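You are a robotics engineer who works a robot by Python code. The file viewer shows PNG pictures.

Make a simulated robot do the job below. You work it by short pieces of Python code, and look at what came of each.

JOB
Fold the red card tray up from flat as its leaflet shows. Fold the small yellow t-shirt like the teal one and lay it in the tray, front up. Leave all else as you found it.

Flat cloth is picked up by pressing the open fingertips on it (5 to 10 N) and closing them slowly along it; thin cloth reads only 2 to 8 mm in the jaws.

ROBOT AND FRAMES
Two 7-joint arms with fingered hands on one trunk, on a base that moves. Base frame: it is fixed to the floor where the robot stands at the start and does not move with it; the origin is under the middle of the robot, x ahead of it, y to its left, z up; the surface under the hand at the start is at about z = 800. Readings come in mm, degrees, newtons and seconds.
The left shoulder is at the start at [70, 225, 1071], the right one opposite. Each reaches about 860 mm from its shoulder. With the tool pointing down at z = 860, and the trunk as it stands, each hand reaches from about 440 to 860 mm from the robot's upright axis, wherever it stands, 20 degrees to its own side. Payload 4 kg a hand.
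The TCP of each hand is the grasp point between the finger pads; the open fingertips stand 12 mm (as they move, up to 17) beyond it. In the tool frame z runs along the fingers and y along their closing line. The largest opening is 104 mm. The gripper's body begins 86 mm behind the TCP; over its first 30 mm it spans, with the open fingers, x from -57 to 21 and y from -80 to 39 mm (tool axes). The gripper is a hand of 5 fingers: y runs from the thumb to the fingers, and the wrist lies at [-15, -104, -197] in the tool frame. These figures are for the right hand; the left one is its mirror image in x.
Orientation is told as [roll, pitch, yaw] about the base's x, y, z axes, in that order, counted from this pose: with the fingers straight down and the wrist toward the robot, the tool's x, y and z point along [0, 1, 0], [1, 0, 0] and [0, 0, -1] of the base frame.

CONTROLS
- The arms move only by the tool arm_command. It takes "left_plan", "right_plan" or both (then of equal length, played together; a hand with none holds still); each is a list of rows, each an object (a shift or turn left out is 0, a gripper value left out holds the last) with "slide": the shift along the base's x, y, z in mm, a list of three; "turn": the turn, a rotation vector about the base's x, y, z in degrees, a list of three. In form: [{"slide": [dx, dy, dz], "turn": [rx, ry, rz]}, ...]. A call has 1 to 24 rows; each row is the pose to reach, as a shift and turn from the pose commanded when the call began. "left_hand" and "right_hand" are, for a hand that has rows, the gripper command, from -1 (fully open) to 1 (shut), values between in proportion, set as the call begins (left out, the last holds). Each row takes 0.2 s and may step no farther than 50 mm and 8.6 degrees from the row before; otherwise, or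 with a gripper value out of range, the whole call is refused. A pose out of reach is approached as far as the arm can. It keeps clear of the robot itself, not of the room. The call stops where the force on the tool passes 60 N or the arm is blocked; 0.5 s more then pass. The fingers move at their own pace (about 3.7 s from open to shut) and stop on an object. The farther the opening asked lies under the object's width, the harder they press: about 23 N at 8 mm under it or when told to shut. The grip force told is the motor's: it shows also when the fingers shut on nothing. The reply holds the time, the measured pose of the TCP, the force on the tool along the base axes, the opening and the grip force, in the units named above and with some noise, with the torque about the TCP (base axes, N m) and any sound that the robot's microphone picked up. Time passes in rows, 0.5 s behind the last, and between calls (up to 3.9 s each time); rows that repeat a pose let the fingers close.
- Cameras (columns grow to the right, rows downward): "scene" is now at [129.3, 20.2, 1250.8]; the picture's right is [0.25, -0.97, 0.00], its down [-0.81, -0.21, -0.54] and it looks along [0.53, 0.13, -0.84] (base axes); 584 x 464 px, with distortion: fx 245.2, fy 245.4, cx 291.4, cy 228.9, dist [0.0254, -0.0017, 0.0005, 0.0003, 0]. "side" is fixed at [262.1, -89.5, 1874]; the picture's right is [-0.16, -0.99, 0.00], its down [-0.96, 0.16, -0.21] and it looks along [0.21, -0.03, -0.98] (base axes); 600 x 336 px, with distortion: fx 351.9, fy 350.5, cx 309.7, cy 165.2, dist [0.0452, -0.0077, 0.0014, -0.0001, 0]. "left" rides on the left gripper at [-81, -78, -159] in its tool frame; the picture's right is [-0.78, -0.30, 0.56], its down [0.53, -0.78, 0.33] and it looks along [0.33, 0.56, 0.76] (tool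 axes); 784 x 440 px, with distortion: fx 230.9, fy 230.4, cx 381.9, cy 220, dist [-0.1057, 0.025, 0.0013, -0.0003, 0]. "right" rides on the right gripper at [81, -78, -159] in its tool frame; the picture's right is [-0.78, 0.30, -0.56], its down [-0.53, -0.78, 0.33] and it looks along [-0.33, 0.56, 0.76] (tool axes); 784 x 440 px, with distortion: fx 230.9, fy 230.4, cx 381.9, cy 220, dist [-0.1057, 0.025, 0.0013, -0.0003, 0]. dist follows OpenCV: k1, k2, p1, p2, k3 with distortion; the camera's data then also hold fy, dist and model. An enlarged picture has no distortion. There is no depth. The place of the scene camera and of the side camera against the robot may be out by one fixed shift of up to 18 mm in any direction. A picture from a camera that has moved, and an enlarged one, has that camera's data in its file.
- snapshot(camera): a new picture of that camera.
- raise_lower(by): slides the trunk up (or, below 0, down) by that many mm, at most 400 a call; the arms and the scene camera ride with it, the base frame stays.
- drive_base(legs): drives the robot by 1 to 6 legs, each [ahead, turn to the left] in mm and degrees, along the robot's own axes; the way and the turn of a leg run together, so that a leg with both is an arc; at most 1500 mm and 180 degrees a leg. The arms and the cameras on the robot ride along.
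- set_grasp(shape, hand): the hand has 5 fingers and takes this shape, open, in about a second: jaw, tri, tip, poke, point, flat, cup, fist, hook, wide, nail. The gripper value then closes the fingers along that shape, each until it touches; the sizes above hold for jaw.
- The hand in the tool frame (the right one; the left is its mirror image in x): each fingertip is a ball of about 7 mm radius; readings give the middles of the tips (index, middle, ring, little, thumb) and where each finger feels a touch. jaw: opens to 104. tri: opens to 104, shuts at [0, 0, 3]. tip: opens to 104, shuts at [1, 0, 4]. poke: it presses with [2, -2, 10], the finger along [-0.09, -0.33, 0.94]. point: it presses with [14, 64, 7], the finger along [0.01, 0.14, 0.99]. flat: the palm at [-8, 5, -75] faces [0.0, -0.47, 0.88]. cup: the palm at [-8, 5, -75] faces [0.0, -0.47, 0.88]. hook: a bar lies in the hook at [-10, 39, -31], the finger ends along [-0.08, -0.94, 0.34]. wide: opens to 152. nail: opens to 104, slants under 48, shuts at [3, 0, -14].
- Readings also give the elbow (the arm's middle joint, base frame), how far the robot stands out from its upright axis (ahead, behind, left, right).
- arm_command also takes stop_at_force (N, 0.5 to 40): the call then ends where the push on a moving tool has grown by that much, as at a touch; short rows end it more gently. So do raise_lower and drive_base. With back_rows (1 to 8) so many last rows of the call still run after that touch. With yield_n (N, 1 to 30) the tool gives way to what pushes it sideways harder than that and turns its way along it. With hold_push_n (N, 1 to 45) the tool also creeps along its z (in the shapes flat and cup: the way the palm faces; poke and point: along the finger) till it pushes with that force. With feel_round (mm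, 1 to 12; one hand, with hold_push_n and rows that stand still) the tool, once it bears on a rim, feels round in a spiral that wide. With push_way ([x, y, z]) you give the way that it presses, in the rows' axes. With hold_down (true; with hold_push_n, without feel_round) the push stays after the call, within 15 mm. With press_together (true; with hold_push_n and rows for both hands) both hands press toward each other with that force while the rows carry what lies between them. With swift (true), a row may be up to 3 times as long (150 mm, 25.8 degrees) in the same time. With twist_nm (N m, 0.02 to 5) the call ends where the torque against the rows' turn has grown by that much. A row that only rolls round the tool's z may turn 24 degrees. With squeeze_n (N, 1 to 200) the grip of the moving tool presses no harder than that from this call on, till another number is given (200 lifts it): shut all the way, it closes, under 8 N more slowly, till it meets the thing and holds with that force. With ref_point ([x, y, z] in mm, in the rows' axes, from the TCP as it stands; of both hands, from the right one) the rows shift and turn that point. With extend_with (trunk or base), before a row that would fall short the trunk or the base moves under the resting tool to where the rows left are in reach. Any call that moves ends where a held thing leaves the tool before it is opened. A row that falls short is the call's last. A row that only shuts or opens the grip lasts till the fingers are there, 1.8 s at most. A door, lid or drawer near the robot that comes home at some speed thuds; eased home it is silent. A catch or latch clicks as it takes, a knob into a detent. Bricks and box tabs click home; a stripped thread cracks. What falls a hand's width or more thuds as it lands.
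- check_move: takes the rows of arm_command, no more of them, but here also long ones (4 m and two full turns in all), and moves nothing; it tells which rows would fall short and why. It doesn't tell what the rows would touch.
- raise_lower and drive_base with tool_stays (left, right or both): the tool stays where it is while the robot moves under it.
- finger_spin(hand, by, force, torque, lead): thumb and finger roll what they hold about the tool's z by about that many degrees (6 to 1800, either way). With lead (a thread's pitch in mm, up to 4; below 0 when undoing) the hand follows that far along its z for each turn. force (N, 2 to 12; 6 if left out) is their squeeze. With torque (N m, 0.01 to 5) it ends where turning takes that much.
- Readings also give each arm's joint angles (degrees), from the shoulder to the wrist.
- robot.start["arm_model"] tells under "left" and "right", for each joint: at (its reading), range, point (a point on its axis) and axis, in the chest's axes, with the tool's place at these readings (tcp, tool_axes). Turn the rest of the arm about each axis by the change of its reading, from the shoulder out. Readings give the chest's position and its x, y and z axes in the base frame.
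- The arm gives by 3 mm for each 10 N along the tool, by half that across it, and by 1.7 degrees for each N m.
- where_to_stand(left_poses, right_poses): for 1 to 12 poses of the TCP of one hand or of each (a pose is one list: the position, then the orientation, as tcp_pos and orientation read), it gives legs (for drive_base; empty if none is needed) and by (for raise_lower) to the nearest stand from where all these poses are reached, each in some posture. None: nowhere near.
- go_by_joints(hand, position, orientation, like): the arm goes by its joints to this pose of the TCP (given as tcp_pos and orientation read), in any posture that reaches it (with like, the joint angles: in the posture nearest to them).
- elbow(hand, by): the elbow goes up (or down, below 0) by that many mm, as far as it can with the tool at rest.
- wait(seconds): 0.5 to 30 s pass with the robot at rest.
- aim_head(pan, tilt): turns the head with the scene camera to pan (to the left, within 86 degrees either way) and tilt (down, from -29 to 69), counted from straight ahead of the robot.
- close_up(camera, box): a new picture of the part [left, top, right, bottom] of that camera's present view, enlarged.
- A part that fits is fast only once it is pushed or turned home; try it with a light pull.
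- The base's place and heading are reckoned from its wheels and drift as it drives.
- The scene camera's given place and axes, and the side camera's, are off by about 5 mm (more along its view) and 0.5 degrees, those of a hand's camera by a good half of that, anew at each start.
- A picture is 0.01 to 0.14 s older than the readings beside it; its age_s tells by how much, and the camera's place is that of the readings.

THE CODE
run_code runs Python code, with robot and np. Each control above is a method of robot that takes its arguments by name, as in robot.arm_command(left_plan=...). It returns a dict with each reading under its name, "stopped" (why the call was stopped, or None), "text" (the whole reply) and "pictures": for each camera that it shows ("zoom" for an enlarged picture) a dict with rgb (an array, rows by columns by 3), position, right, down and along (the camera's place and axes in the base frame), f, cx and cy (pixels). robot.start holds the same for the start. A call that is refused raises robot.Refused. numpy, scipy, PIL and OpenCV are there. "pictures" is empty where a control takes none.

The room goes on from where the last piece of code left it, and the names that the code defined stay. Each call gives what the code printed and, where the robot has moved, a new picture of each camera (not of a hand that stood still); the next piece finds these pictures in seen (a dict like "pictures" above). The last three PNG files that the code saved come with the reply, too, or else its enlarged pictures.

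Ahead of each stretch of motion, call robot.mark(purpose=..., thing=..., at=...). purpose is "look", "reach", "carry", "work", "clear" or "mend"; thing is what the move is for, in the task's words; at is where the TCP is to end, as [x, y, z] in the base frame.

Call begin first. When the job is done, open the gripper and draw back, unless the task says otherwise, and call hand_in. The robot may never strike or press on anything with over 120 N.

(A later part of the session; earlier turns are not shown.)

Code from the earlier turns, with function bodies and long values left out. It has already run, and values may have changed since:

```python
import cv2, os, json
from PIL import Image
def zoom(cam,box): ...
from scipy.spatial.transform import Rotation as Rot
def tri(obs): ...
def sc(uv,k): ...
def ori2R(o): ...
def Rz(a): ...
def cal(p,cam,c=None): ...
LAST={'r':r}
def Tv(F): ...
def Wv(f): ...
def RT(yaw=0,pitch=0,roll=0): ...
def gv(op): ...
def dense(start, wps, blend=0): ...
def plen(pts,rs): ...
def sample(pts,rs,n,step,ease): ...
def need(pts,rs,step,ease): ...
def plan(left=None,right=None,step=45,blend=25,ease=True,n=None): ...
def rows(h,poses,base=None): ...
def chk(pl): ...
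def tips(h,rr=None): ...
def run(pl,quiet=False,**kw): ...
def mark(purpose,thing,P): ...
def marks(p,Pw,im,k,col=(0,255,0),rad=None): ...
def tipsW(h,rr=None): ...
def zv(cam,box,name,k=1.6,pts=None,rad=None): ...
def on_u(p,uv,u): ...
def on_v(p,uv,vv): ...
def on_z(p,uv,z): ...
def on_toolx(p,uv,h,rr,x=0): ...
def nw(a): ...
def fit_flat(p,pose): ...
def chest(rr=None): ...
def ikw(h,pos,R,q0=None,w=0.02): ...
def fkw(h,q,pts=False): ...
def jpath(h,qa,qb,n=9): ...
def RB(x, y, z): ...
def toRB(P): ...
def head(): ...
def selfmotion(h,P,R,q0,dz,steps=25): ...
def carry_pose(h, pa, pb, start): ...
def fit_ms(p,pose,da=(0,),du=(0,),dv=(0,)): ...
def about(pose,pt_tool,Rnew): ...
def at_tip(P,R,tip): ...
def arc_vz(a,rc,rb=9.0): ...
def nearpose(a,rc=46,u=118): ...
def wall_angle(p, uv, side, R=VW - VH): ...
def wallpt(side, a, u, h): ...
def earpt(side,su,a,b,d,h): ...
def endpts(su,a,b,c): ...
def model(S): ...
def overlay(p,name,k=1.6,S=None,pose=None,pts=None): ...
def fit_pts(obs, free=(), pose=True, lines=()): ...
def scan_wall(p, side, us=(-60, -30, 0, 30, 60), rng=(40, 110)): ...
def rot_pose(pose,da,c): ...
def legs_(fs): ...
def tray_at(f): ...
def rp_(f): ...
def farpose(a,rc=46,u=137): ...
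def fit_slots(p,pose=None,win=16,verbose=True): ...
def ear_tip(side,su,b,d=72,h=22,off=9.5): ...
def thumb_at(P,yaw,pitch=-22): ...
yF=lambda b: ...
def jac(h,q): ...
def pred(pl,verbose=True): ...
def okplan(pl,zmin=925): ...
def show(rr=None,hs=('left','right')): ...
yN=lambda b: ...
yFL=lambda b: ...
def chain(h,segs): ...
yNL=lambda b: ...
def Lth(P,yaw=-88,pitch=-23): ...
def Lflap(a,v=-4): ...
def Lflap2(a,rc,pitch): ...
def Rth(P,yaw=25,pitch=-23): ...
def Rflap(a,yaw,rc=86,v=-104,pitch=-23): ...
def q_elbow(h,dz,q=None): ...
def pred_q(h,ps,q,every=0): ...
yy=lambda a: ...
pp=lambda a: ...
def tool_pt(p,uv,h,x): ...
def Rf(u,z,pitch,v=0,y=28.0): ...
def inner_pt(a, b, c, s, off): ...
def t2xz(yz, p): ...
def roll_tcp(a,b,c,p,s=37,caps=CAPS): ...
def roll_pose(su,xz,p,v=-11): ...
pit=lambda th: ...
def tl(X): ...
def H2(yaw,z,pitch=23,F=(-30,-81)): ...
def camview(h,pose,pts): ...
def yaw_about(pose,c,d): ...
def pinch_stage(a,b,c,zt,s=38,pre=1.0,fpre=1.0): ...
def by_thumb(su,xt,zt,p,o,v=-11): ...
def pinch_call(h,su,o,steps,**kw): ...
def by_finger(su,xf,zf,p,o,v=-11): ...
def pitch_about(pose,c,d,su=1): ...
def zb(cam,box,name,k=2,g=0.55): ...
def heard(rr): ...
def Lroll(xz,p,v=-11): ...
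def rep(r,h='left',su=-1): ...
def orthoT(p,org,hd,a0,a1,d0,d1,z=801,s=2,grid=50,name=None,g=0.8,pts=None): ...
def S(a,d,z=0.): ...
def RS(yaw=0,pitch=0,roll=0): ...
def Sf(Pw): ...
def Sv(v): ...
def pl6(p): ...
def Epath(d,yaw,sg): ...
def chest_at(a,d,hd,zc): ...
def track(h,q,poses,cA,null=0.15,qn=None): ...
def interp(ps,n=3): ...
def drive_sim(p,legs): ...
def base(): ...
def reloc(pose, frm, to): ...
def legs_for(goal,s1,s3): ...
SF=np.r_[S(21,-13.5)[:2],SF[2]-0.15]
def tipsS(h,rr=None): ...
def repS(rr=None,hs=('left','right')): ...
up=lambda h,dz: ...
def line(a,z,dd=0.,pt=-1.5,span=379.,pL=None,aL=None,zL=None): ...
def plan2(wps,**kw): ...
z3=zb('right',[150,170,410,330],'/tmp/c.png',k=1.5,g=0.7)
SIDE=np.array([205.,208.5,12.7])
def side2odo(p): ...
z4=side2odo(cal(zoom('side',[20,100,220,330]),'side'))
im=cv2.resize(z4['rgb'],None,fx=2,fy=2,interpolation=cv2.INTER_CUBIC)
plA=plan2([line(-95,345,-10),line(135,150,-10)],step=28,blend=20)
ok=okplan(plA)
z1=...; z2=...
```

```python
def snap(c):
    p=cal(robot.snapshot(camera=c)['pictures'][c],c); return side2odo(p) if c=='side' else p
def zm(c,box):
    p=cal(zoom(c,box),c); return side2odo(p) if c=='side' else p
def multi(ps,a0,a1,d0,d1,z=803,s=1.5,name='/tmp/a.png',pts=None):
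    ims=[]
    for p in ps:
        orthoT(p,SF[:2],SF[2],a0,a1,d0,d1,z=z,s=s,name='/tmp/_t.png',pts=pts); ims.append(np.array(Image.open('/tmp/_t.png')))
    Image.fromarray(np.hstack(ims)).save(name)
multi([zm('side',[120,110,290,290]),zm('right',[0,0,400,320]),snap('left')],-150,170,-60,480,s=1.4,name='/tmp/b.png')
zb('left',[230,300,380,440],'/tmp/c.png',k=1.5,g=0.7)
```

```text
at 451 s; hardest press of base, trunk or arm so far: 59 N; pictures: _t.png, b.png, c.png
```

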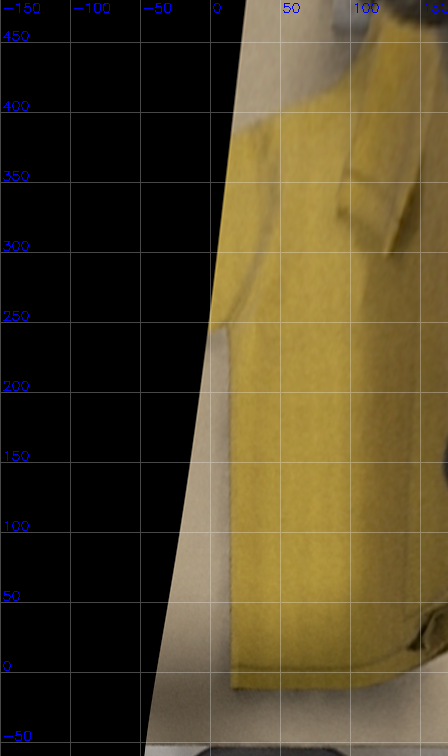

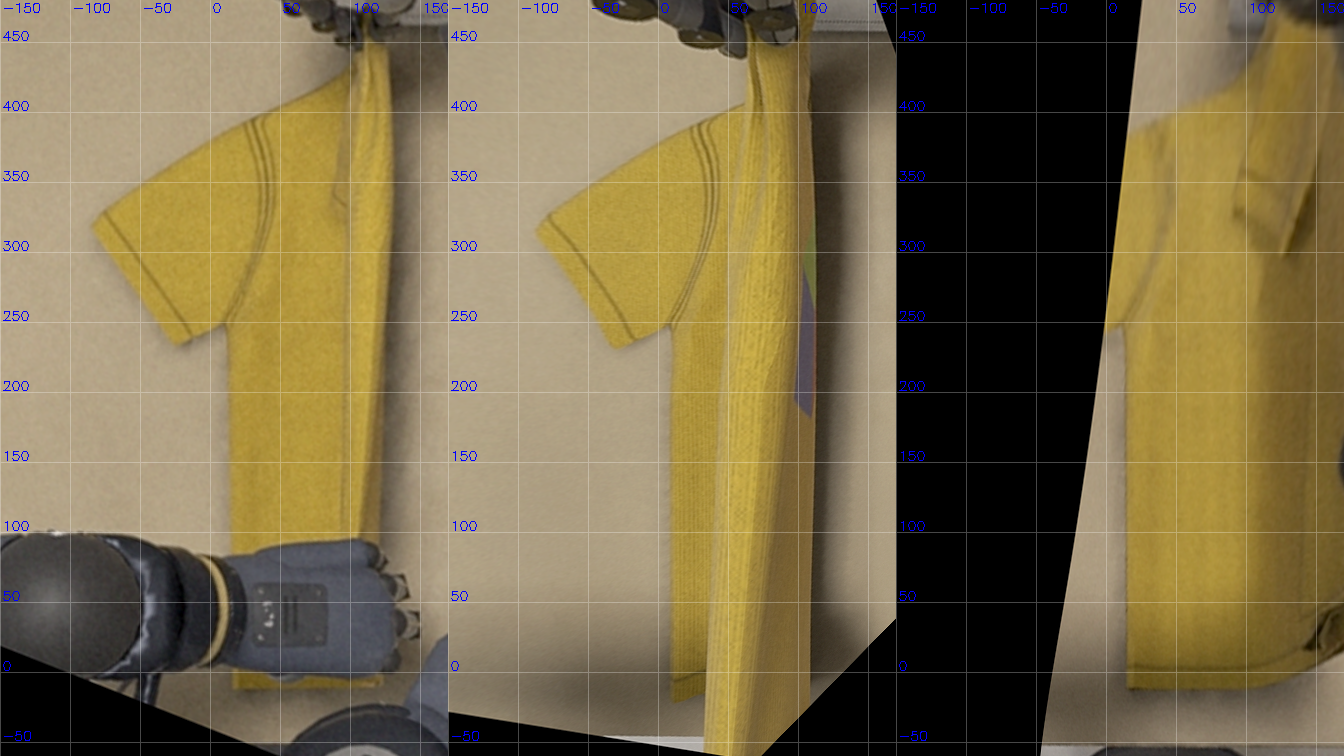

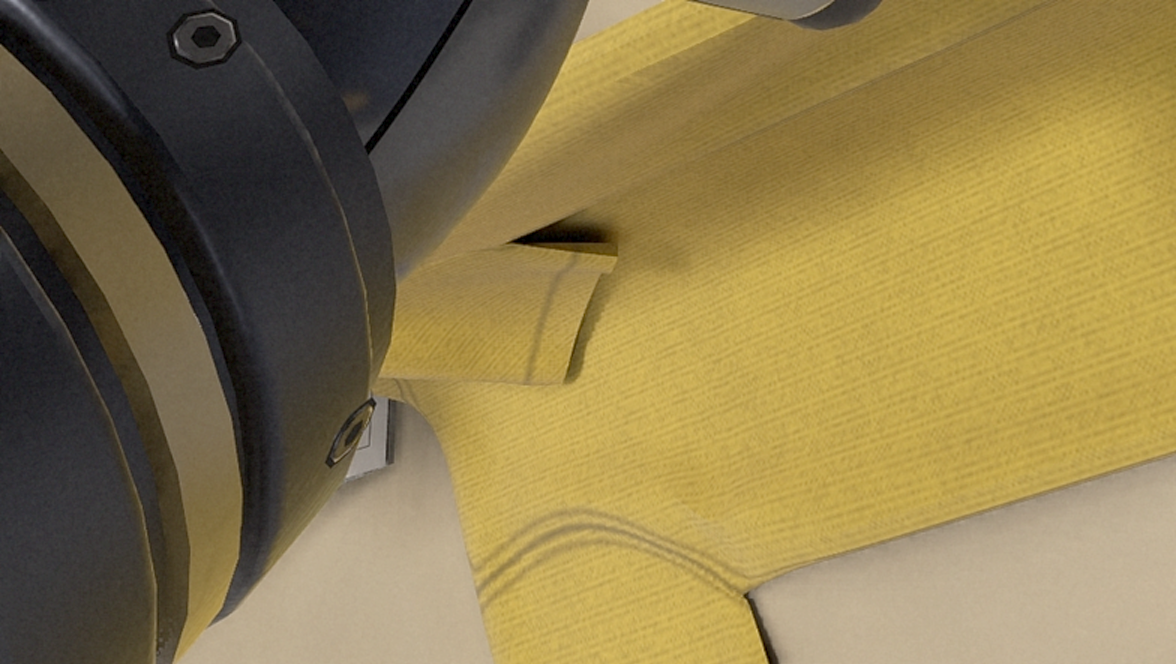

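```python
def ln(a,z,t,dd=-10,span=379.): # t: tilt of both hands, fingertips to the right
    dm=211+dd
    return (S(a,dm-span/2,z),RS(-90,-1.5-t)),(S(a,dm+span/2,z),RS(90,-1.5+t))
p1=[ln(112,166,0),ln(92,178,0),ln(74,180,2),ln(38,149,7),ln(15,121,11)]
p2=[ln(-22,80,18),ln(-80,21,28)]
print(okplan(plan2(p1+p2,step=22,blend=12)))
plA=plan2(p1,step=22,blend=12)
ok=okplan(plA); print(len(plA['left']),ok)
if ok:
    mark('work','yellow t-shirt: fold the front back over its right side',p2[-1][1][0])
    r=run(plA,quiet=True); repS()
    z2=zb('left',[220,190,540,440],'/tmp/a.png',k=1.5,g=0.7)
    multi([zm('side',[110,110,290,290]),zm('right',[0,0,500,440]),snap('left')],-150,170,-60,480,s=1.4,name='/tmp/b.png')
    z1=zb('scene',[220,170,440,410],'/tmp/c.png',k=1.8,g=0.7)
```

```text
forecast left elbow z min/max 981.0 1146.0 end [-153.  597.  981.] q2 max 36.0 q end [ 50.  36. -83. 110. 117. -49. -75.]
 forecast right elbow z min/max 1091.0 1136.0 end [ 432.   65. 1091.] q2 max 77.0 q end [ 77.  32. -87.  63.  87. -73. -30.]
True
 forecast left elbow z min/max 1072.0 1147.0 end [ -11.  585. 1072.] q2 max 17.0 q end [ 75.  17. -89. 122.  92. -47. -21.]
 forecast right elbow z min/max 1121.0 1136.0 end [ 438.  -82. 1121.] q2 max 77.0 q end [ 78.  58. -77.  85. 100. -70. -37.]
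9 True
left tcp [ 14.7  11.3 121.2] open 0.0 grip 23.4 F [-0.6  1.6 -2. ] idx [ 17.5   5.1 117.8] mid [ 16.3  20.9 117.6] th [  3.4  12.2 116.1] touch [] elb [-424.  -72.  277.]
right tcp [ 15.2 390.5 121. ] open 0.0 grip 22.9 F [-0.2  0.1 -0.2] idx [ 14.7 384.1 116.6] mid [ 13.1 396.5 115. ] th [ 29.5 389.6 119.4] touch [] elb [330. 212. 317.]
stop None []
at 454 s; hardest press of base, trunk or arm so far: 59 N; pictures: scene, right, left, side, _t.png, b.png, c.png
```

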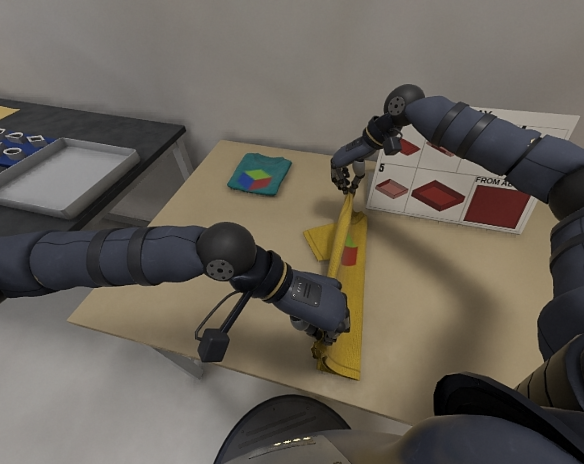

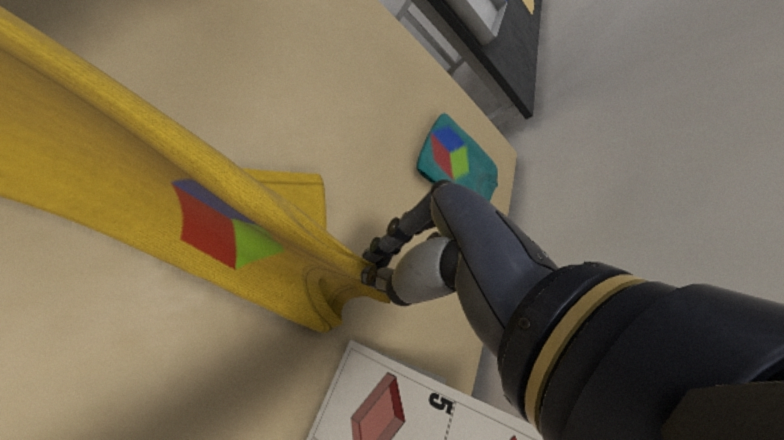

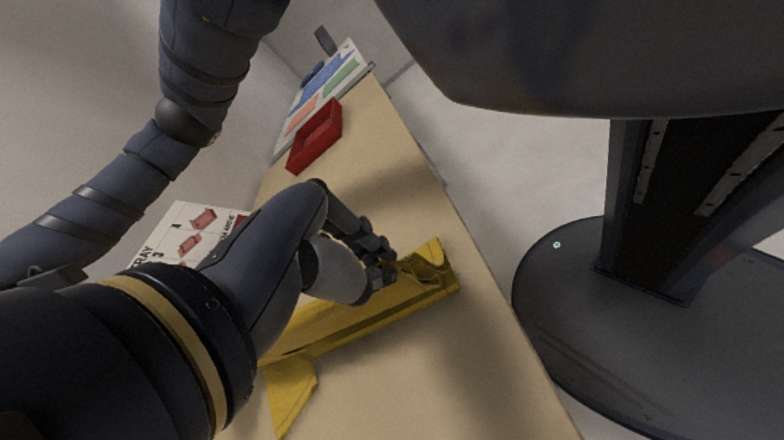

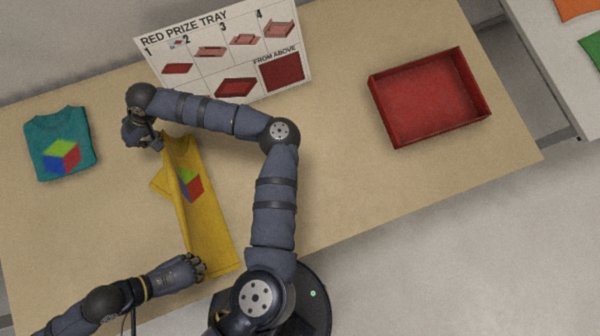

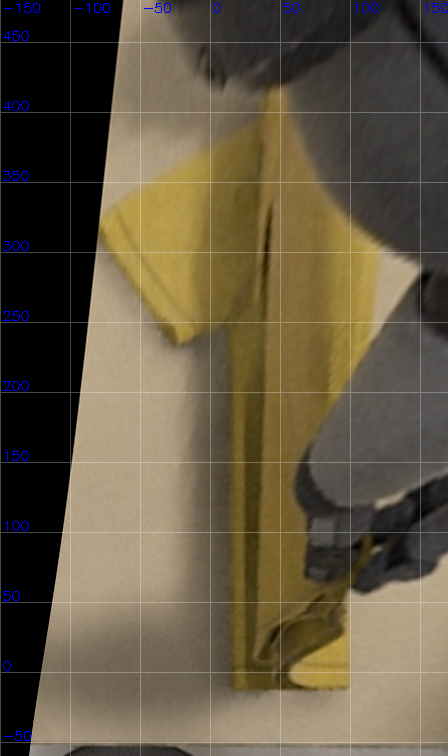

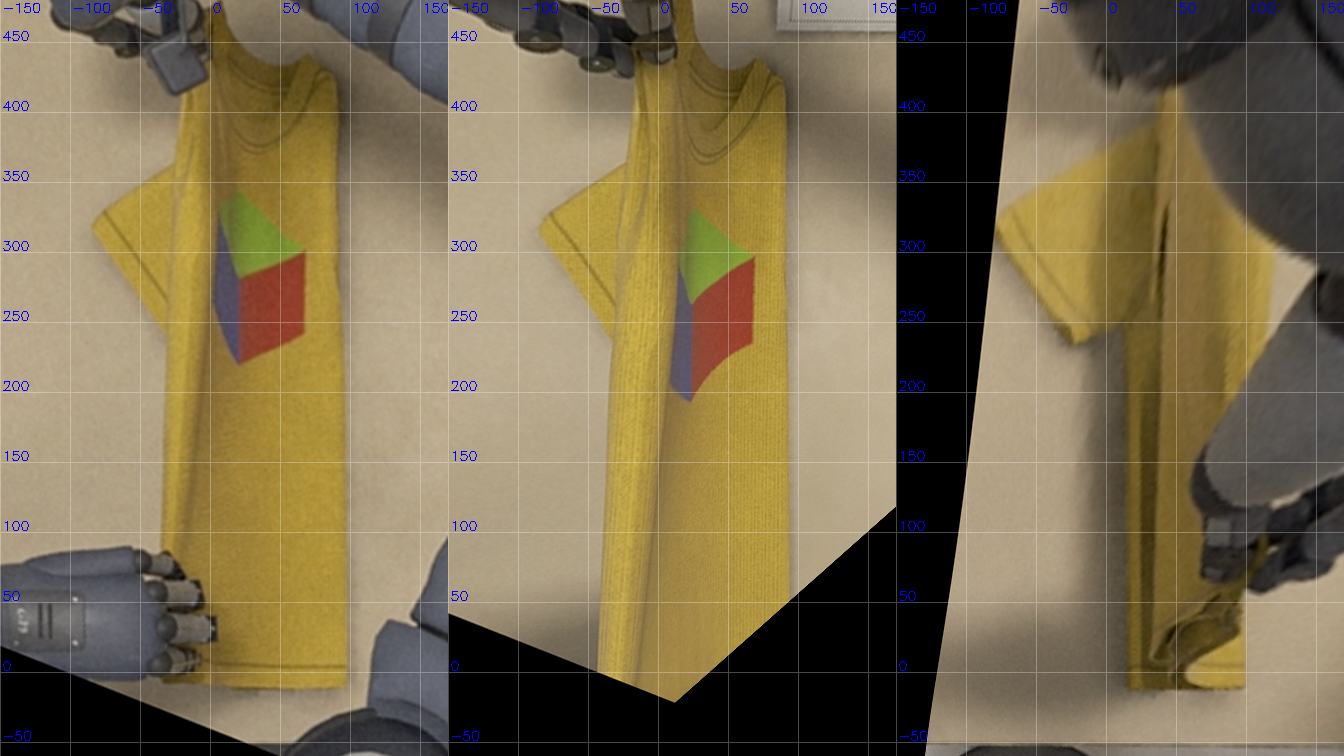

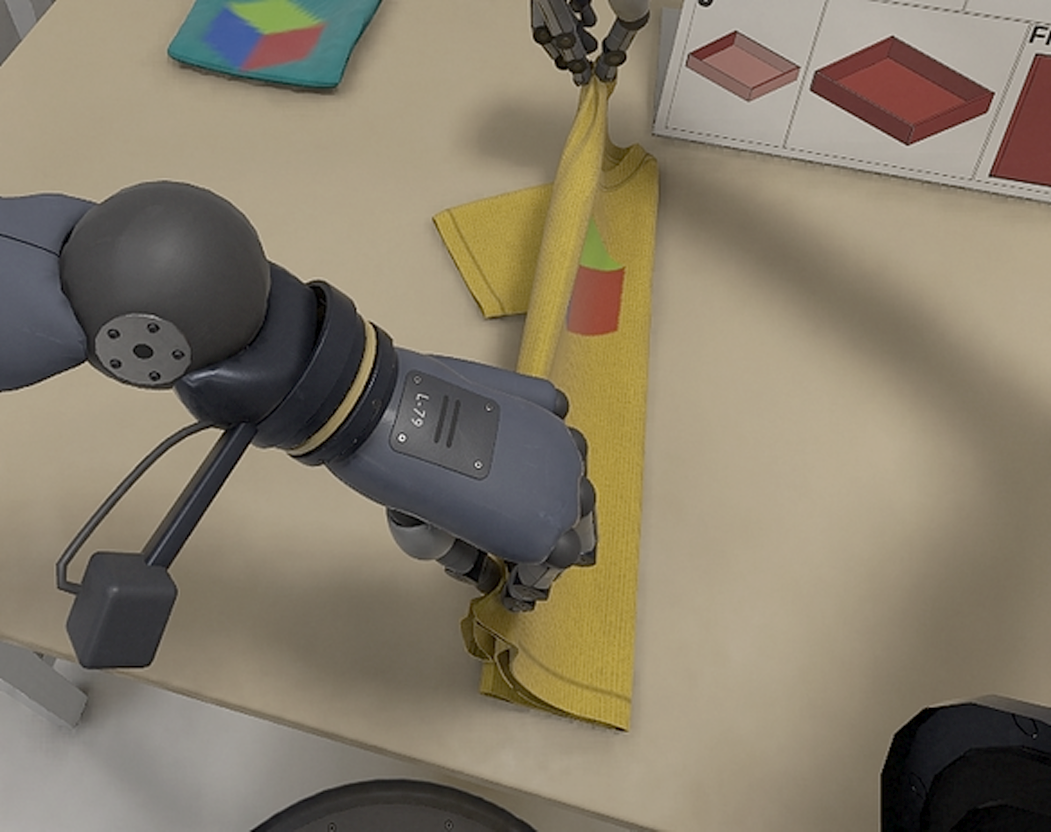

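```python
p2=[ln(-24,82,18),ln(-60,44,24),ln(-82,22,28)]
plA=plan2(p2,step=20,blend=12)
ok=okplan(plA); print(len(plA['left']),ok)
if ok:
    r=run(plA,quiet=True); repS()
    z2=zb('left',[280,170,520,380],'/tmp/a.png',k=1.4,g=0.7)
    orthoT(zm('side',[110,110,290,290]),SF[:2],SF[2],-170,170,-60,480,z=806,s=1.6,name='/tmp/b.png')
    z1=zb('scene',[220,170,440,410],'/tmp/c.png',k=1.8,g=0.7)
```

```text
forecast left elbow z min/max 983.0 1069.0 end [-153.  600.  983.] q2 max 37.0 q end [ 51.  37. -83. 110. 118. -48. -76.]
 forecast right elbow z min/max 1088.0 1116.0 end [ 431.   67. 1088.] q2 max 56.0 q end [ 77.  32. -86.  63.  86. -73. -30.]
9 True
left tcp [-82.3  12.   22.7] open 0.0 grip 22.5 F [ 2.   0.9 -1.4] idx [-78.6   5.5  19.8] mid [-79.6  21.6  19.7] th [-90.2  13.   14.8] touch [] elb [-468. -209.  185.]
right tcp [-81.8 390.5  22. ] open 0.0 grip 23.2 F [-0.1 -0.4 -1.6] idx [-80.9 384.1  17.7] mid [-82.  396.5  15.7] th [-67.6 389.6  24.6] touch [] elb [184. 239. 289.]
stop None []
at 456 s; hardest press of base, trunk or arm so far: 59 N; pictures: scene, right, left, side, a.png, b.png, c.png
```

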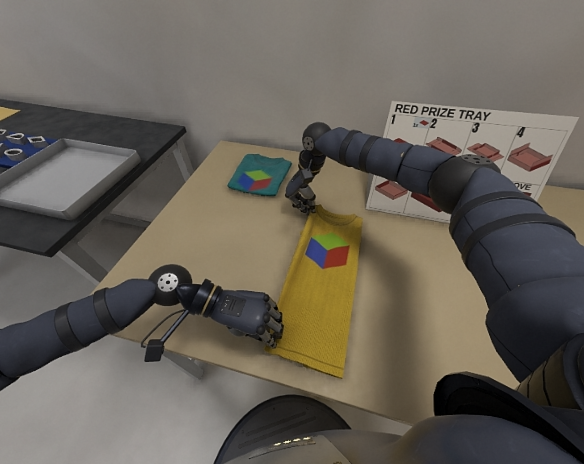

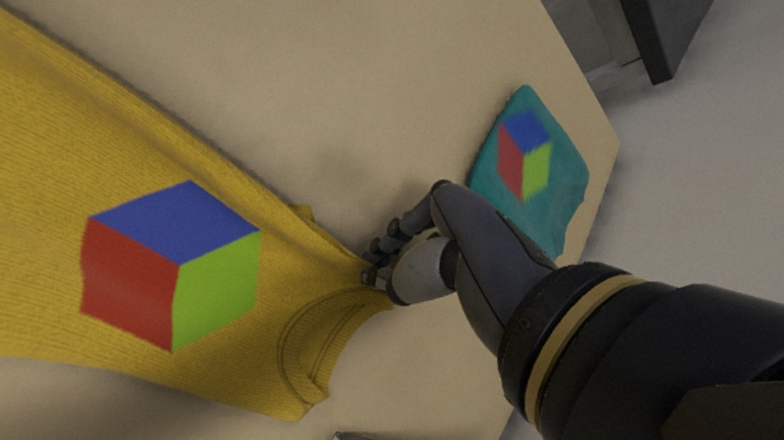

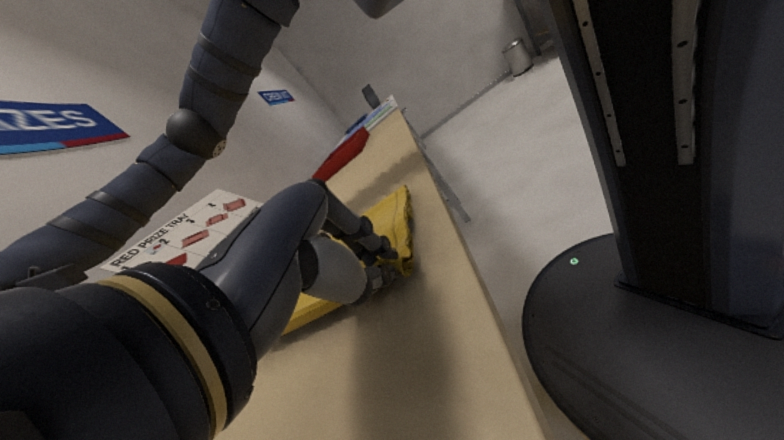

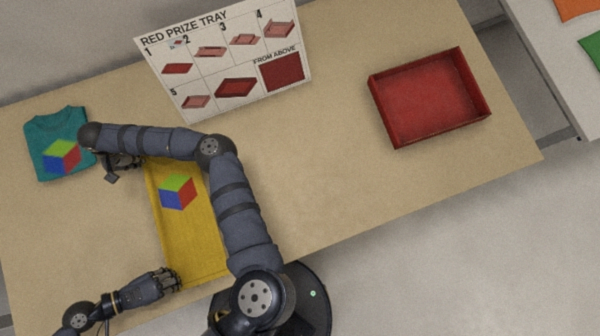

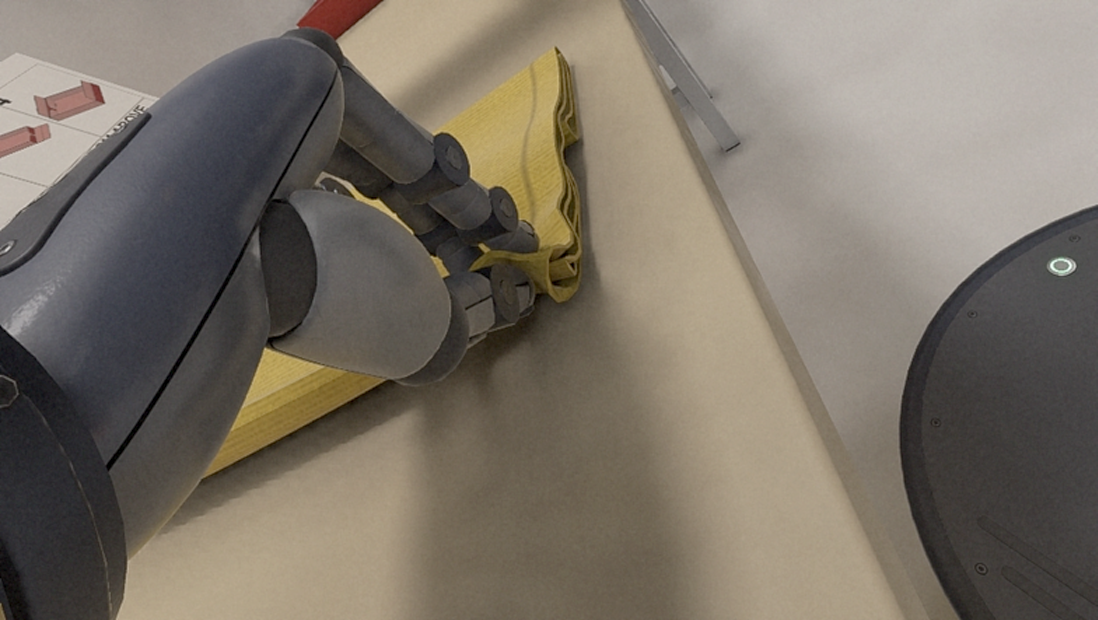

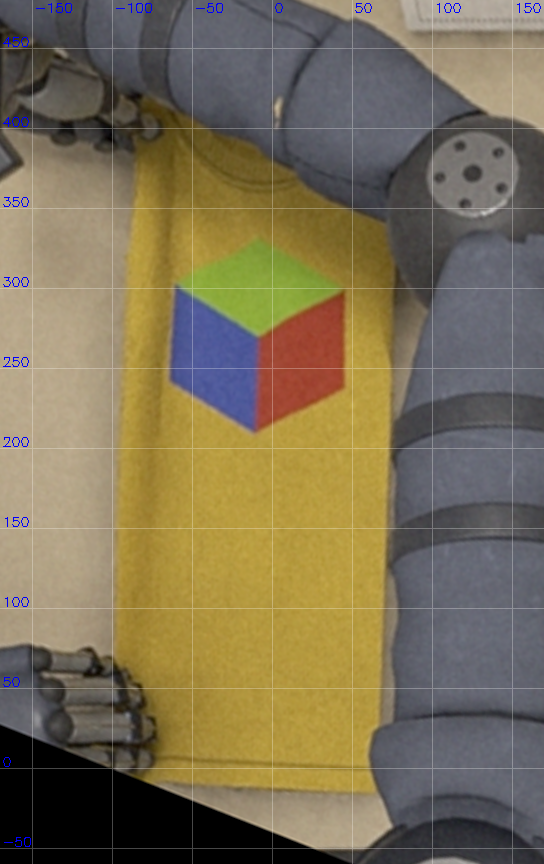

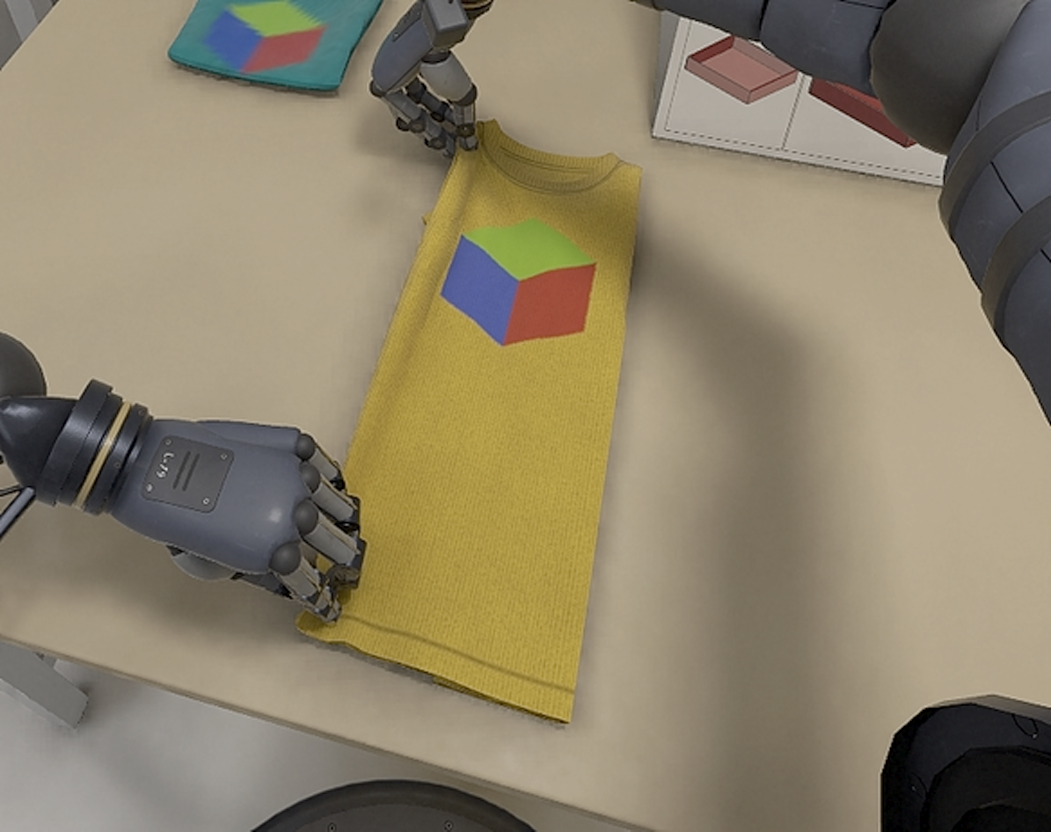

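```python
ws=[ln(-82,23,28),ln(-83,24,28),ln(-86,27,28),ln(-94,32,28),ln(-106,42,27),ln(-118,60,24),ln(-124,85,19)]
plA={'left':[w[0] for w in ws],'right':[w[1] for w in ws]}
ok=okplan(plA); print(ok)
if ok:
    mark('clear','yellow t-shirt',plA['right'][-1][0])
    r=run(plA,quiet=True,left_hand=gv(30),right_hand=gv(30)); repS()
    if r['stopped']: print(r['text'][:300])
    z2=zb('left',[280,170,520,380],'/tmp/a.png',k=1.4,g=0.7)
    z1=zb('scene',[220,170,440,410],'/tmp/c.png',k=1.8,g=0.7)
    multi([z1,zm('side',[110,110,290,290])],-170,170,-60,480,z=806,s=1.6,name='/tmp/b.png')
```

```text
forecast left elbow z min/max 984.0 1042.0 end [-156.  628. 1042.] q2 max 42.0 q end [ 63.  42. -83. 118. 116. -53. -62.]
 forecast right elbow z min/max 1090.0 1108.0 end [ 434.   69. 1108.] q2 max 32.0 q end [ 80.  32. -81.  65.  90. -73. -29.]
True
left tcp [-124.3   11.4   85.4] open 30.7 grip 0.1 F [ 1.6 -0.3 -3.7] idx [-101.8    5.1   89. ] mid [-102.2   21.9   89.2] th [-144.6   11.3   74.4] touch [] elb [-498. -207.  243.]
right tcp [-124.1  390.2   85.4] open 31.1 grip 0.0 F [-0.  -0.6 -1.7] idx [-145.1  384.4   75.9] mid [-144.   401.    75.3] th [-101.1  390.5   90.1] touch [] elb [181. 243. 310.]
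stop None []
at 458 s; hardest press of base, trunk or arm so far: 59 N; pictures: scene, right, left, side, c.png, _t.png, b.png
```

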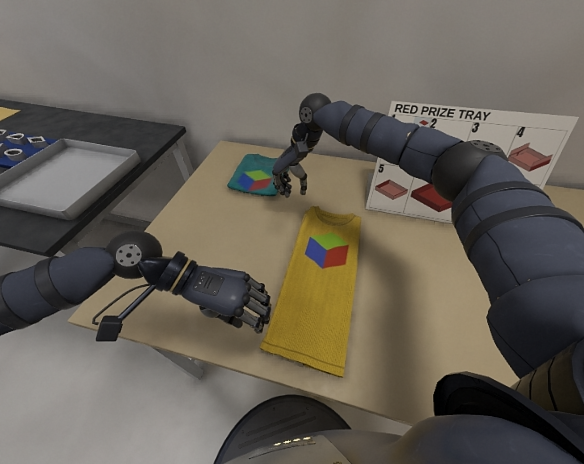

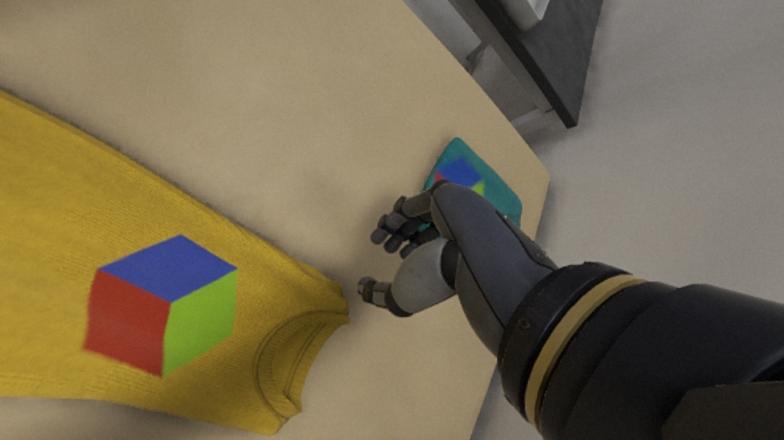

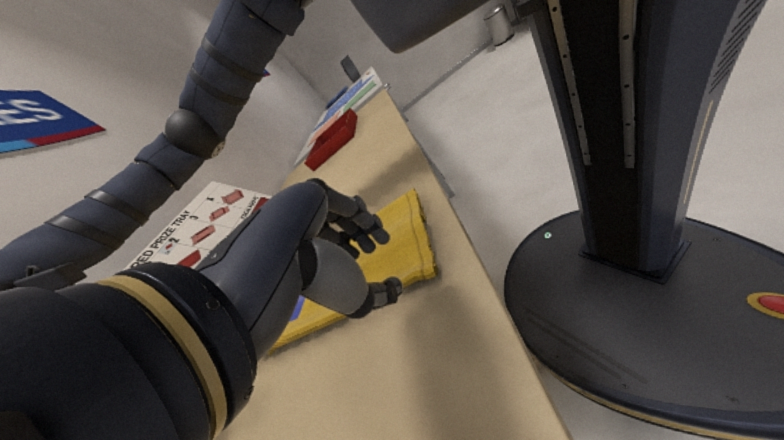

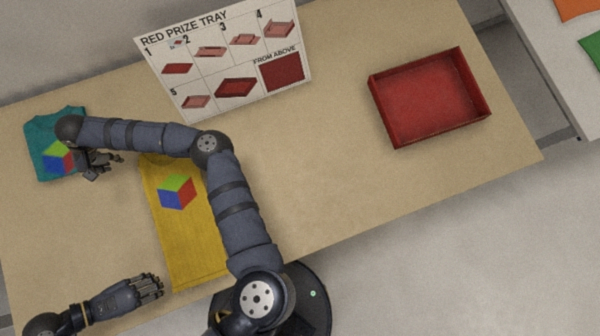

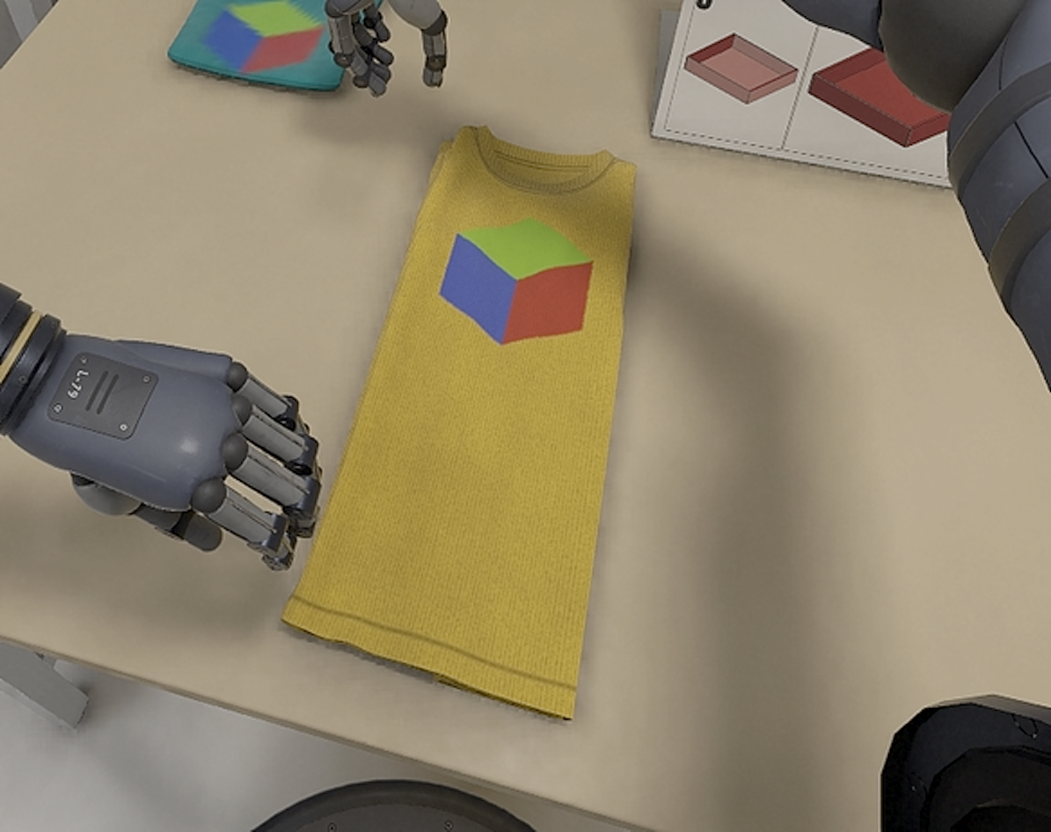

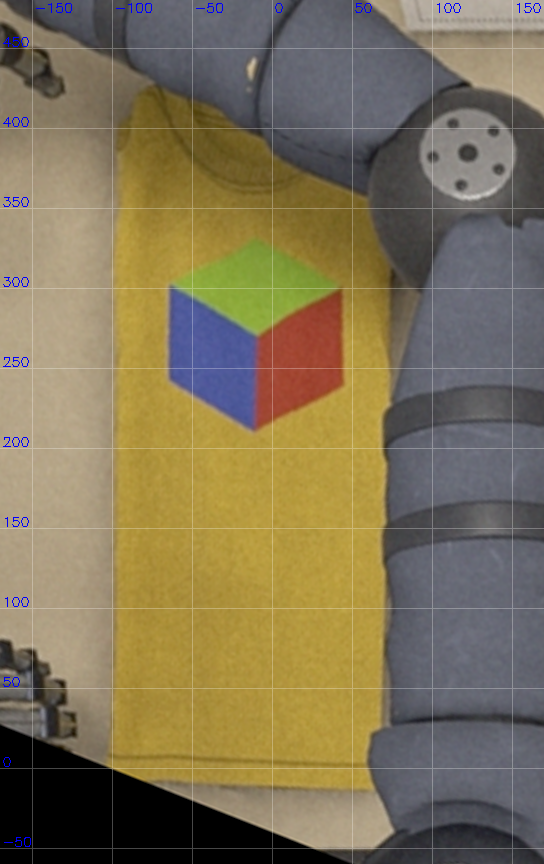

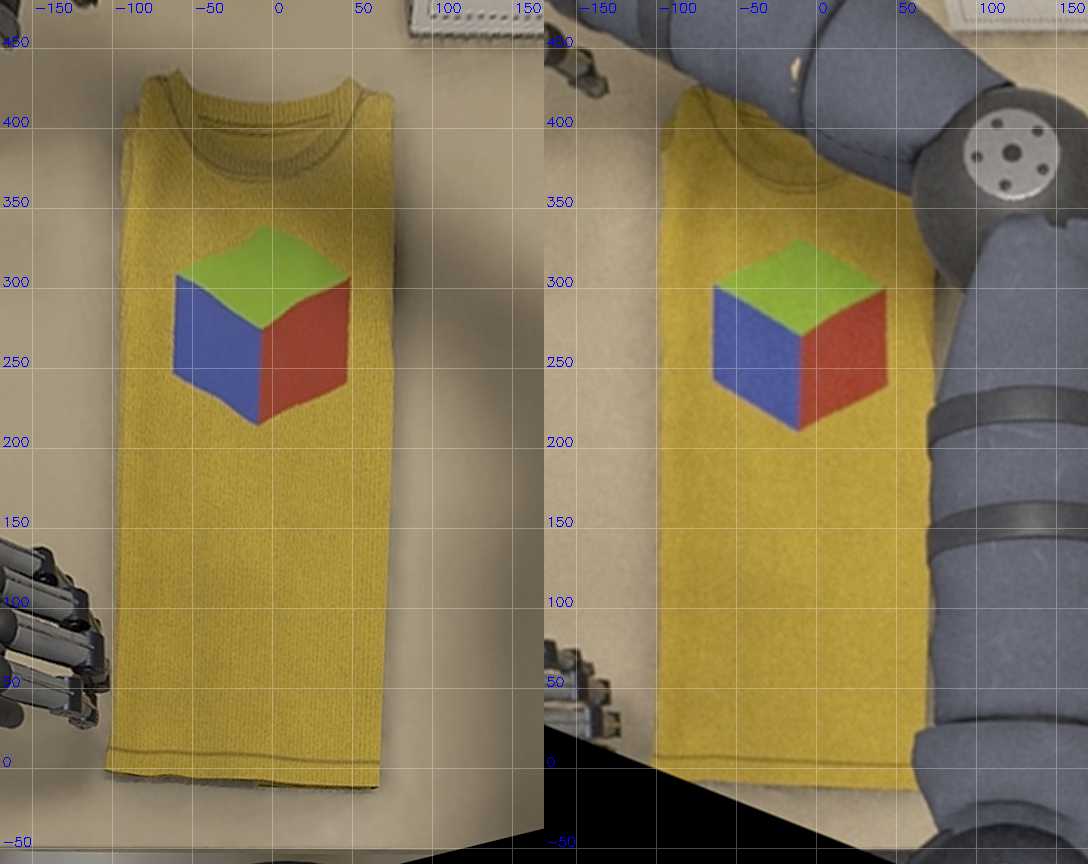

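```python
zt=zm('side',[350,30,510,160])
orthoT(zt,SF[:2],SF[2],630,1010,100,420,z=855,s=2.2,name='/tmp/a.png')
def pair(c,yaw,z,tilt=0,half=58,toe=15,rl=7):
    # c: (a,d) middle, yaw: heading of the closing line rel. table; tilt<0: fingertips forward
    out=[]
    for sg in (1,-1):  # left, right
        Rb=Rz(SF[2]+yaw); Pw=S(c[0],c[1],z)+Rb@np.array([0,sg*half,0])
        Rh=Rot.from_euler('y',tilt,degrees=True).as_matrix()@ori2R([-sg*rl,-1.0,-sg*toe])
        out.append((Pw,Rb@Rh))
    return out
pp=pair((-13,204),-1,14)
for h,(Pw,Rw),sx in zip(('left','right'),pp,(-1,1)):
    tp=np.array([[6*sx,34,4],[-10.5*sx,34.5,4.2],[-27*sx,35,.3],[-42*sx,36,-12],[0,-35.5,2.4],[81*sx,-78,-159],[-15*sx,-104,-197]])
    print(h); print(Sf(Pw+tp@Rw.T).round(1))
res=[]
for hd in (-25,-35,-45,-55):
  for a in (400,480,560,640):
    for d in (-250,):
      for zc_ in (1161,):
        cA=chest_at(a,d,hd,zc_); path=[pair((820+u,259),-92,z,t) for u,z,t in [(100,300,0),(118,235,0),(20,130,-5),(-80,30,-15)]]
        o={h:track(h,q0,[path[0][i]]*4+interp([p[i] for p in path],2),cA)[4:] for i,(h,q0) in enumerate((('left',[55,35,-60,100,90,-75,-20]),('right',[55,25,-50,100,60,-80,60])))}
        f=lambda o:(round(max(x[0] for x in o)),round(min(x[1] for x in o)),round(min(x[2][2] for x in o)),round(min(x[3][3] for x in o)),round(max(x[3][3] for x in o)))
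        print(hd,a,d,'R',f(o['right']),'L',f(o['left']))
```

```text
left
[[ -55.4  236.    11.4]
 [ -71.   241.     9.2]
 [ -87.1  246.1   11. ]
 [-102.6  251.4   21.4]
 [ -80.5  170.9   11. ]
 [ -34.6  110.4  180.3]
 [-138.   112.5  205.9]]
right
[[ 30.5 234.5  11.4]
 [ 46.2 238.9   9.2]
 [ 62.5 243.5  11. ]
 [ 78.2 248.2  21.4]
 [ 53.3 168.5  11. ]
 [  5.4 109.7 180.3]
 [108.7 108.2 205.9]]
-25 400 -250 R (0, 7, 1091, 90, 101) L (1031, 0, 1029, 2, 68)
-25 480 -250 R (0, 7, 1120, 92, 104) L (315, 10, 1001, 13, 89)
-25 560 -250 R (0, 8, 1137, 85, 105) L (1079, 0, 1121, 2, 51)
-25 640 -250 R (0, 0, 1116, 74, 103) L (0, 25, 997, 37, 76)
-35 400 -250 R (0, 11, 1085, 79, 91) L (249, 15, 1005, 19, 79)
-35 480 -250 R (0, 9, 1108, 83, 94) L (1093, 0, 1176, 2, 2)
-35 560 -250 R (0, 2, 1122, 76, 95) L (0, 26, 995, 28, 79)
-35 640 -250 R (76, 0, 1064, 67, 94) L (0, 27, 1021, 58, 86)
-45 400 -250 R (0, 15, 1072, 65, 80) L (1185, 0, 1055, 2, 76)
-45 480 -250 R (0, 4, 1093, 73, 83) L (74, 6, 975, 8, 79)
-45 560 -250 R (51, 0, 1046, 68, 85) L (0, 28, 1028, 53, 88)
-45 640 -250 R (164, 0, 1032, 63, 84) L (0, 28, 1073, 72, 94)
-55 400 -250 R (0, 3, 1062, 49, 69) L (1259, 0, 1275, 2, 2)
-55 480 -250 R (49, 0, 1025, 61, 72) L (0, 29, 1037, 43, 88)
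-55 560 -250 R (147, 0, 1006, 63, 74) L (0, 29, 1085, 68, 95)
-55 640 -250 R (241, 0, 1005, 62, 74) L (0, 8, 1111, 82, 101)
at 458 s; hardest press of base, trunk or arm so far: 59 N; pictures: a.png
```

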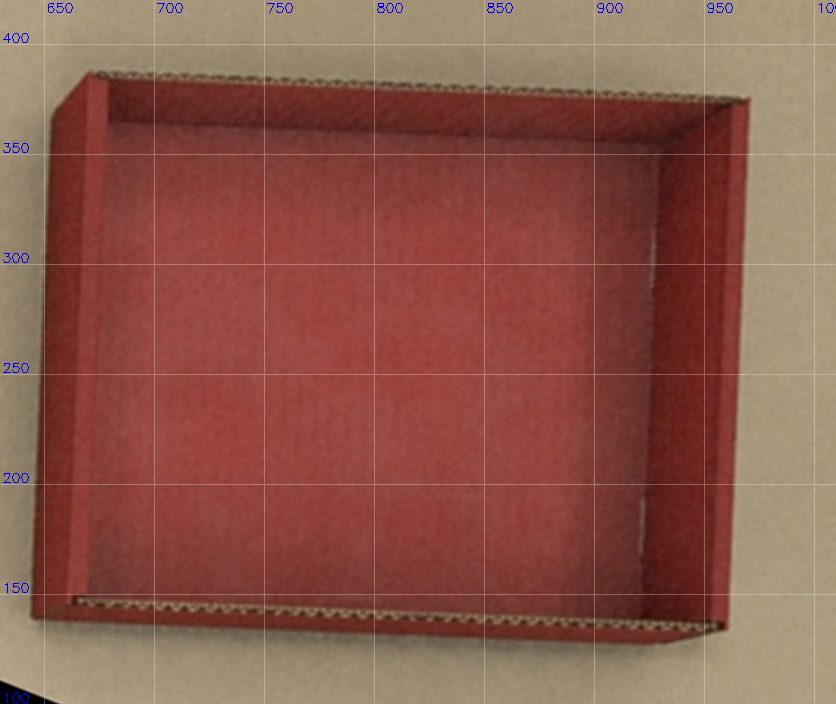

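```python
def opp(c,yaw,z,t=0,hl=56,hr=60):
    # L yaw, R yaw+180; t>0: fingertips point along the heading 'yaw'
    Rb=Rz(SF[2]+yaw); C=S(c[0],c[1],z)
    return (C+Rb@np.array([0,hl,0]),RS(yaw,-1.5-t)),(C+Rb@np.array([0,-hr,0]),RS(yaw+180,-1.5+t))
qL=np.array(LAST['r']['left_joint angles']); qR=np.array(LAST['r']['right_joint angles'])
fo=lambda o:(round(max(x[0] for x in o)),round(min(x[1] for x in o)),round(min(x[2][2] for x in o)),round(min(x[3][3] for x in o)),round(max(x[3][3] for x in o)))
def evalp(path,a,d,hd,zc_=1161):
    cA=chest_at(a,d,hd,zc_)
    return {h:track(h,q0,[path[0][i]]*4+interp([p[i] for p in path],2),cA)[4:] for i,(h,q0) in enumerate((('left',[60,25,-60,80,95,-80,-50]),('right',[70,45,-75,80,100,-60,-40])))}
pick=[opp((-13,204),-1,z) for z in (100,14,150,300)]
for hd in (30,45,60):
  for a in (25,150,280,400,470):
    o=evalp(pick,a,-255,hd); print('pick',hd,a,'R',fo(o['right']),'L',fo(o['left']))
lay=[opp((815+u,261),-92.3,z,t) for u,z,t in [(100,300,0),(118,235,0),(20,130,5),(-80,30,15)]]
for hd in (-45,-30,-15,0):
  for a in (470,550,630,710):
    o=evalp(lay,a,-255,hd); print('lay',hd,a,'R',fo(o['right']),'L',fo(o['left']))
```

```text
pick 30 25 R (0, 2, 1080, 97, 104) L (0, 23, 998, 98, 104)
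pick 30 150 R (0, 6, 1062, 82, 89) L (0, 26, 992, 102, 108)
pick 30 280 R (0, 3, 1058, 54, 62) L (0, 30, 1000, 97, 103)
pick 30 400 R (128, 0, 1057, 2, 62) L (0, 34, 1014, 83, 90)
pick 30 470 R (289, 0, 1050, 2, 89) L (0, 35, 1021, 71, 78)
pick 45 25 R (0, 0, 1112, 108, 115) L (0, 8, 1006, 85, 92)
pick 45 150 R (0, 6, 1071, 97, 103) L (0, 23, 1000, 88, 94)
pick 45 280 R (0, 8, 1055, 75, 82) L (0, 33, 1004, 81, 87)
pick 45 400 R (0, 2, 1061, 38, 49) L (0, 38, 1017, 65, 72)
pick 45 470 R (177, 0, 1099, 2, 58) L (0, 36, 1030, 48, 57)
pick 60 25 R (0, 5, 1192, 115, 122) L (59, 0, 983, 73, 80)
pick 60 150 R (0, 5, 1122, 108, 114) L (0, 5, 1017, 72, 79)
pick 60 280 R (0, 8, 1069, 90, 97) L (0, 13, 1025, 61, 69)
pick 60 400 R (0, 7, 1054, 65, 72) L (0, 12, 1047, 35, 47)
pick 60 470 R (0, 3, 1060, 39, 50) L (62, 0, 1090, 2, 53)
lay -45 470 R (118, 0, 1071, 2, 51) L (0, 36, 1019, 43, 91)
lay -45 550 R (23, 4, 1062, 9, 52) L (0, 37, 1055, 68, 99)
lay -45 630 R (2, 0, 1066, 35, 56) L (0, 35, 1091, 85, 105)
lay -45 710 R (101, 0, 1055, 47, 58) L (0, 8, 1113, 96, 109)
lay -30 470 R (0, 3, 1071, 30, 71) L (245, 0, 1003, 2, 91)
lay -30 550 R (0, 13, 1070, 53, 75) L (0, 25, 999, 42, 86)
lay -30 630 R (0, 19, 1068, 64, 77) L (0, 37, 1018, 66, 93)
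lay -30 710 R (0, 11, 1068, 67, 78) L (0, 35, 1048, 81, 99)
lay -15 470 R (0, 9, 1082, 59, 89) L (219, 0, 1003, 2, 65)
lay -15 550 R (0, 16, 1071, 74, 92) L (1096, 0, 1179, 2, 2)
lay -15 630 R (0, 22, 1064, 83, 94) L (0, 14, 991, 38, 78)
lay -15 710 R (0, 28, 1061, 84, 95) L (0, 31, 997, 61, 84)
lay 0 470 R (0, 8, 1098, 74, 103) L (307, 0, 1075, 2, 22)
lay 0 550 R (0, 16, 1078, 87, 106) L (252, 0, 1011, 2, 42)
lay 0 630 R (0, 24, 1064, 97, 108) L (193, 0, 997, 2, 57)
lay 0 710 R (0, 30, 1057, 100, 110) L (0, 2, 996, 27, 65)
at 458 s; hardest press of base, trunk or arm so far: 59 N; pictures: none, as the robot has not moved
```

```python
for hd,a in ((29.6,25),(40,120),(50,250),(55,330)):
    o=evalp(pick,a,-255,hd)
    for h in o: print(hd,a,h,o[h][2][3].round(),Sf(o[h][2][2]).round(),'top',o[h][-1][3].round())
hov=opp((-13,204),-1,70); dn=opp((-13,204),-1,16)
plA=plan(left=[(S(-125,120,100),RS(-40,-8)),hov[0],dn[0]],right=[(S(-10,330,105),RS(135,6)),hov[1],dn[1]],blend=30)
print(len(plA['left']),okplan(plA))
N=len(plA['left']); idx=np.unique(np.linspace(0,N-1,min(N,24)).round().astype(int))
print(robot.check_move(**{h+'_plan':rows(h,[ps[i] for i in idx]) for h,ps in plA.items()})['text'])
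```

```text
29.6 25 left [ 60.   5. -88.  98.  26. -76.  65.] [-353.  -63.  198.] top [ 95.   1. -71. 100.  63. -92.  64.]
29.6 25 right [  66.   55.  -85.   97.  111.  -90. -110.] [317. 206. 280.] top [  99.   55.  -78.   99.  139. -113.  -89.]
40 120 left [ 60.   6. -84.  93.  32. -67.  48.] [-290. -138.  196.] top [ 92.   2. -68.  94.  64. -86.  47.]
40 120 right [  63.   55.  -80.   96.  111.  -87. -103.] [331. 247. 271.] top [  94.   56.  -72.   98.  137. -109.  -81.]
50 250 left [ 61.   4. -78.  77.  46. -56.  23.] [-174. -202.  207.] top [ 91.   2. -66.  79.  70. -78.  24.]
50 250 right [ 63.  49. -76.  86. 112. -85. -97.] [338. 273. 260.] top [  93.   49.  -70.   88.  132. -107.  -76.]
55 330 left [ 64.  -0. -76.  62.  59. -51.   3.] [ -87. -215.  221.] top [ 92.  -2. -66.  63.  75. -74.   7.]
55 330 right [ 64.  44. -75.  76. 111. -86. -97.] [338. 272. 255.] top [  93.   44.  -70.   77.  128. -107.  -76.]
 forecast left elbow z min/max 1013.0 1083.0 end [  24.  528. 1013.] q2 max 42.0 q end [ 64.   5. -91.  99.  29. -75.  68.]
 forecast right elbow z min/max 1064.0 1108.0 end [ 428.  -75. 1064.] q2 max 56.0 q end [  62.   55.  -78.   98.  109.  -93. -108.]
14 True
every row is in reach
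left fingertips at the last pose, as now bent (base frame): [[363.0, 303.0, 813.0], [360.0, 320.0, 813.0], [357.0, 336.0, 817.0], [355.0, 350.0, 829.0], [318.0, 299.0, 813.0]]
right fingertips at the last pose, as now bent (base frame): [[343.0, 180.0, 813.0], [341.0, 197.0, 813.0], [337.0, 212.0, 817.0], [332.0, 227.0, 830.0], [387.0, 195.0, 812.0]]
at 458 s; hardest press of base, trunk or arm so far: 59 N; pictures: scene, side
```

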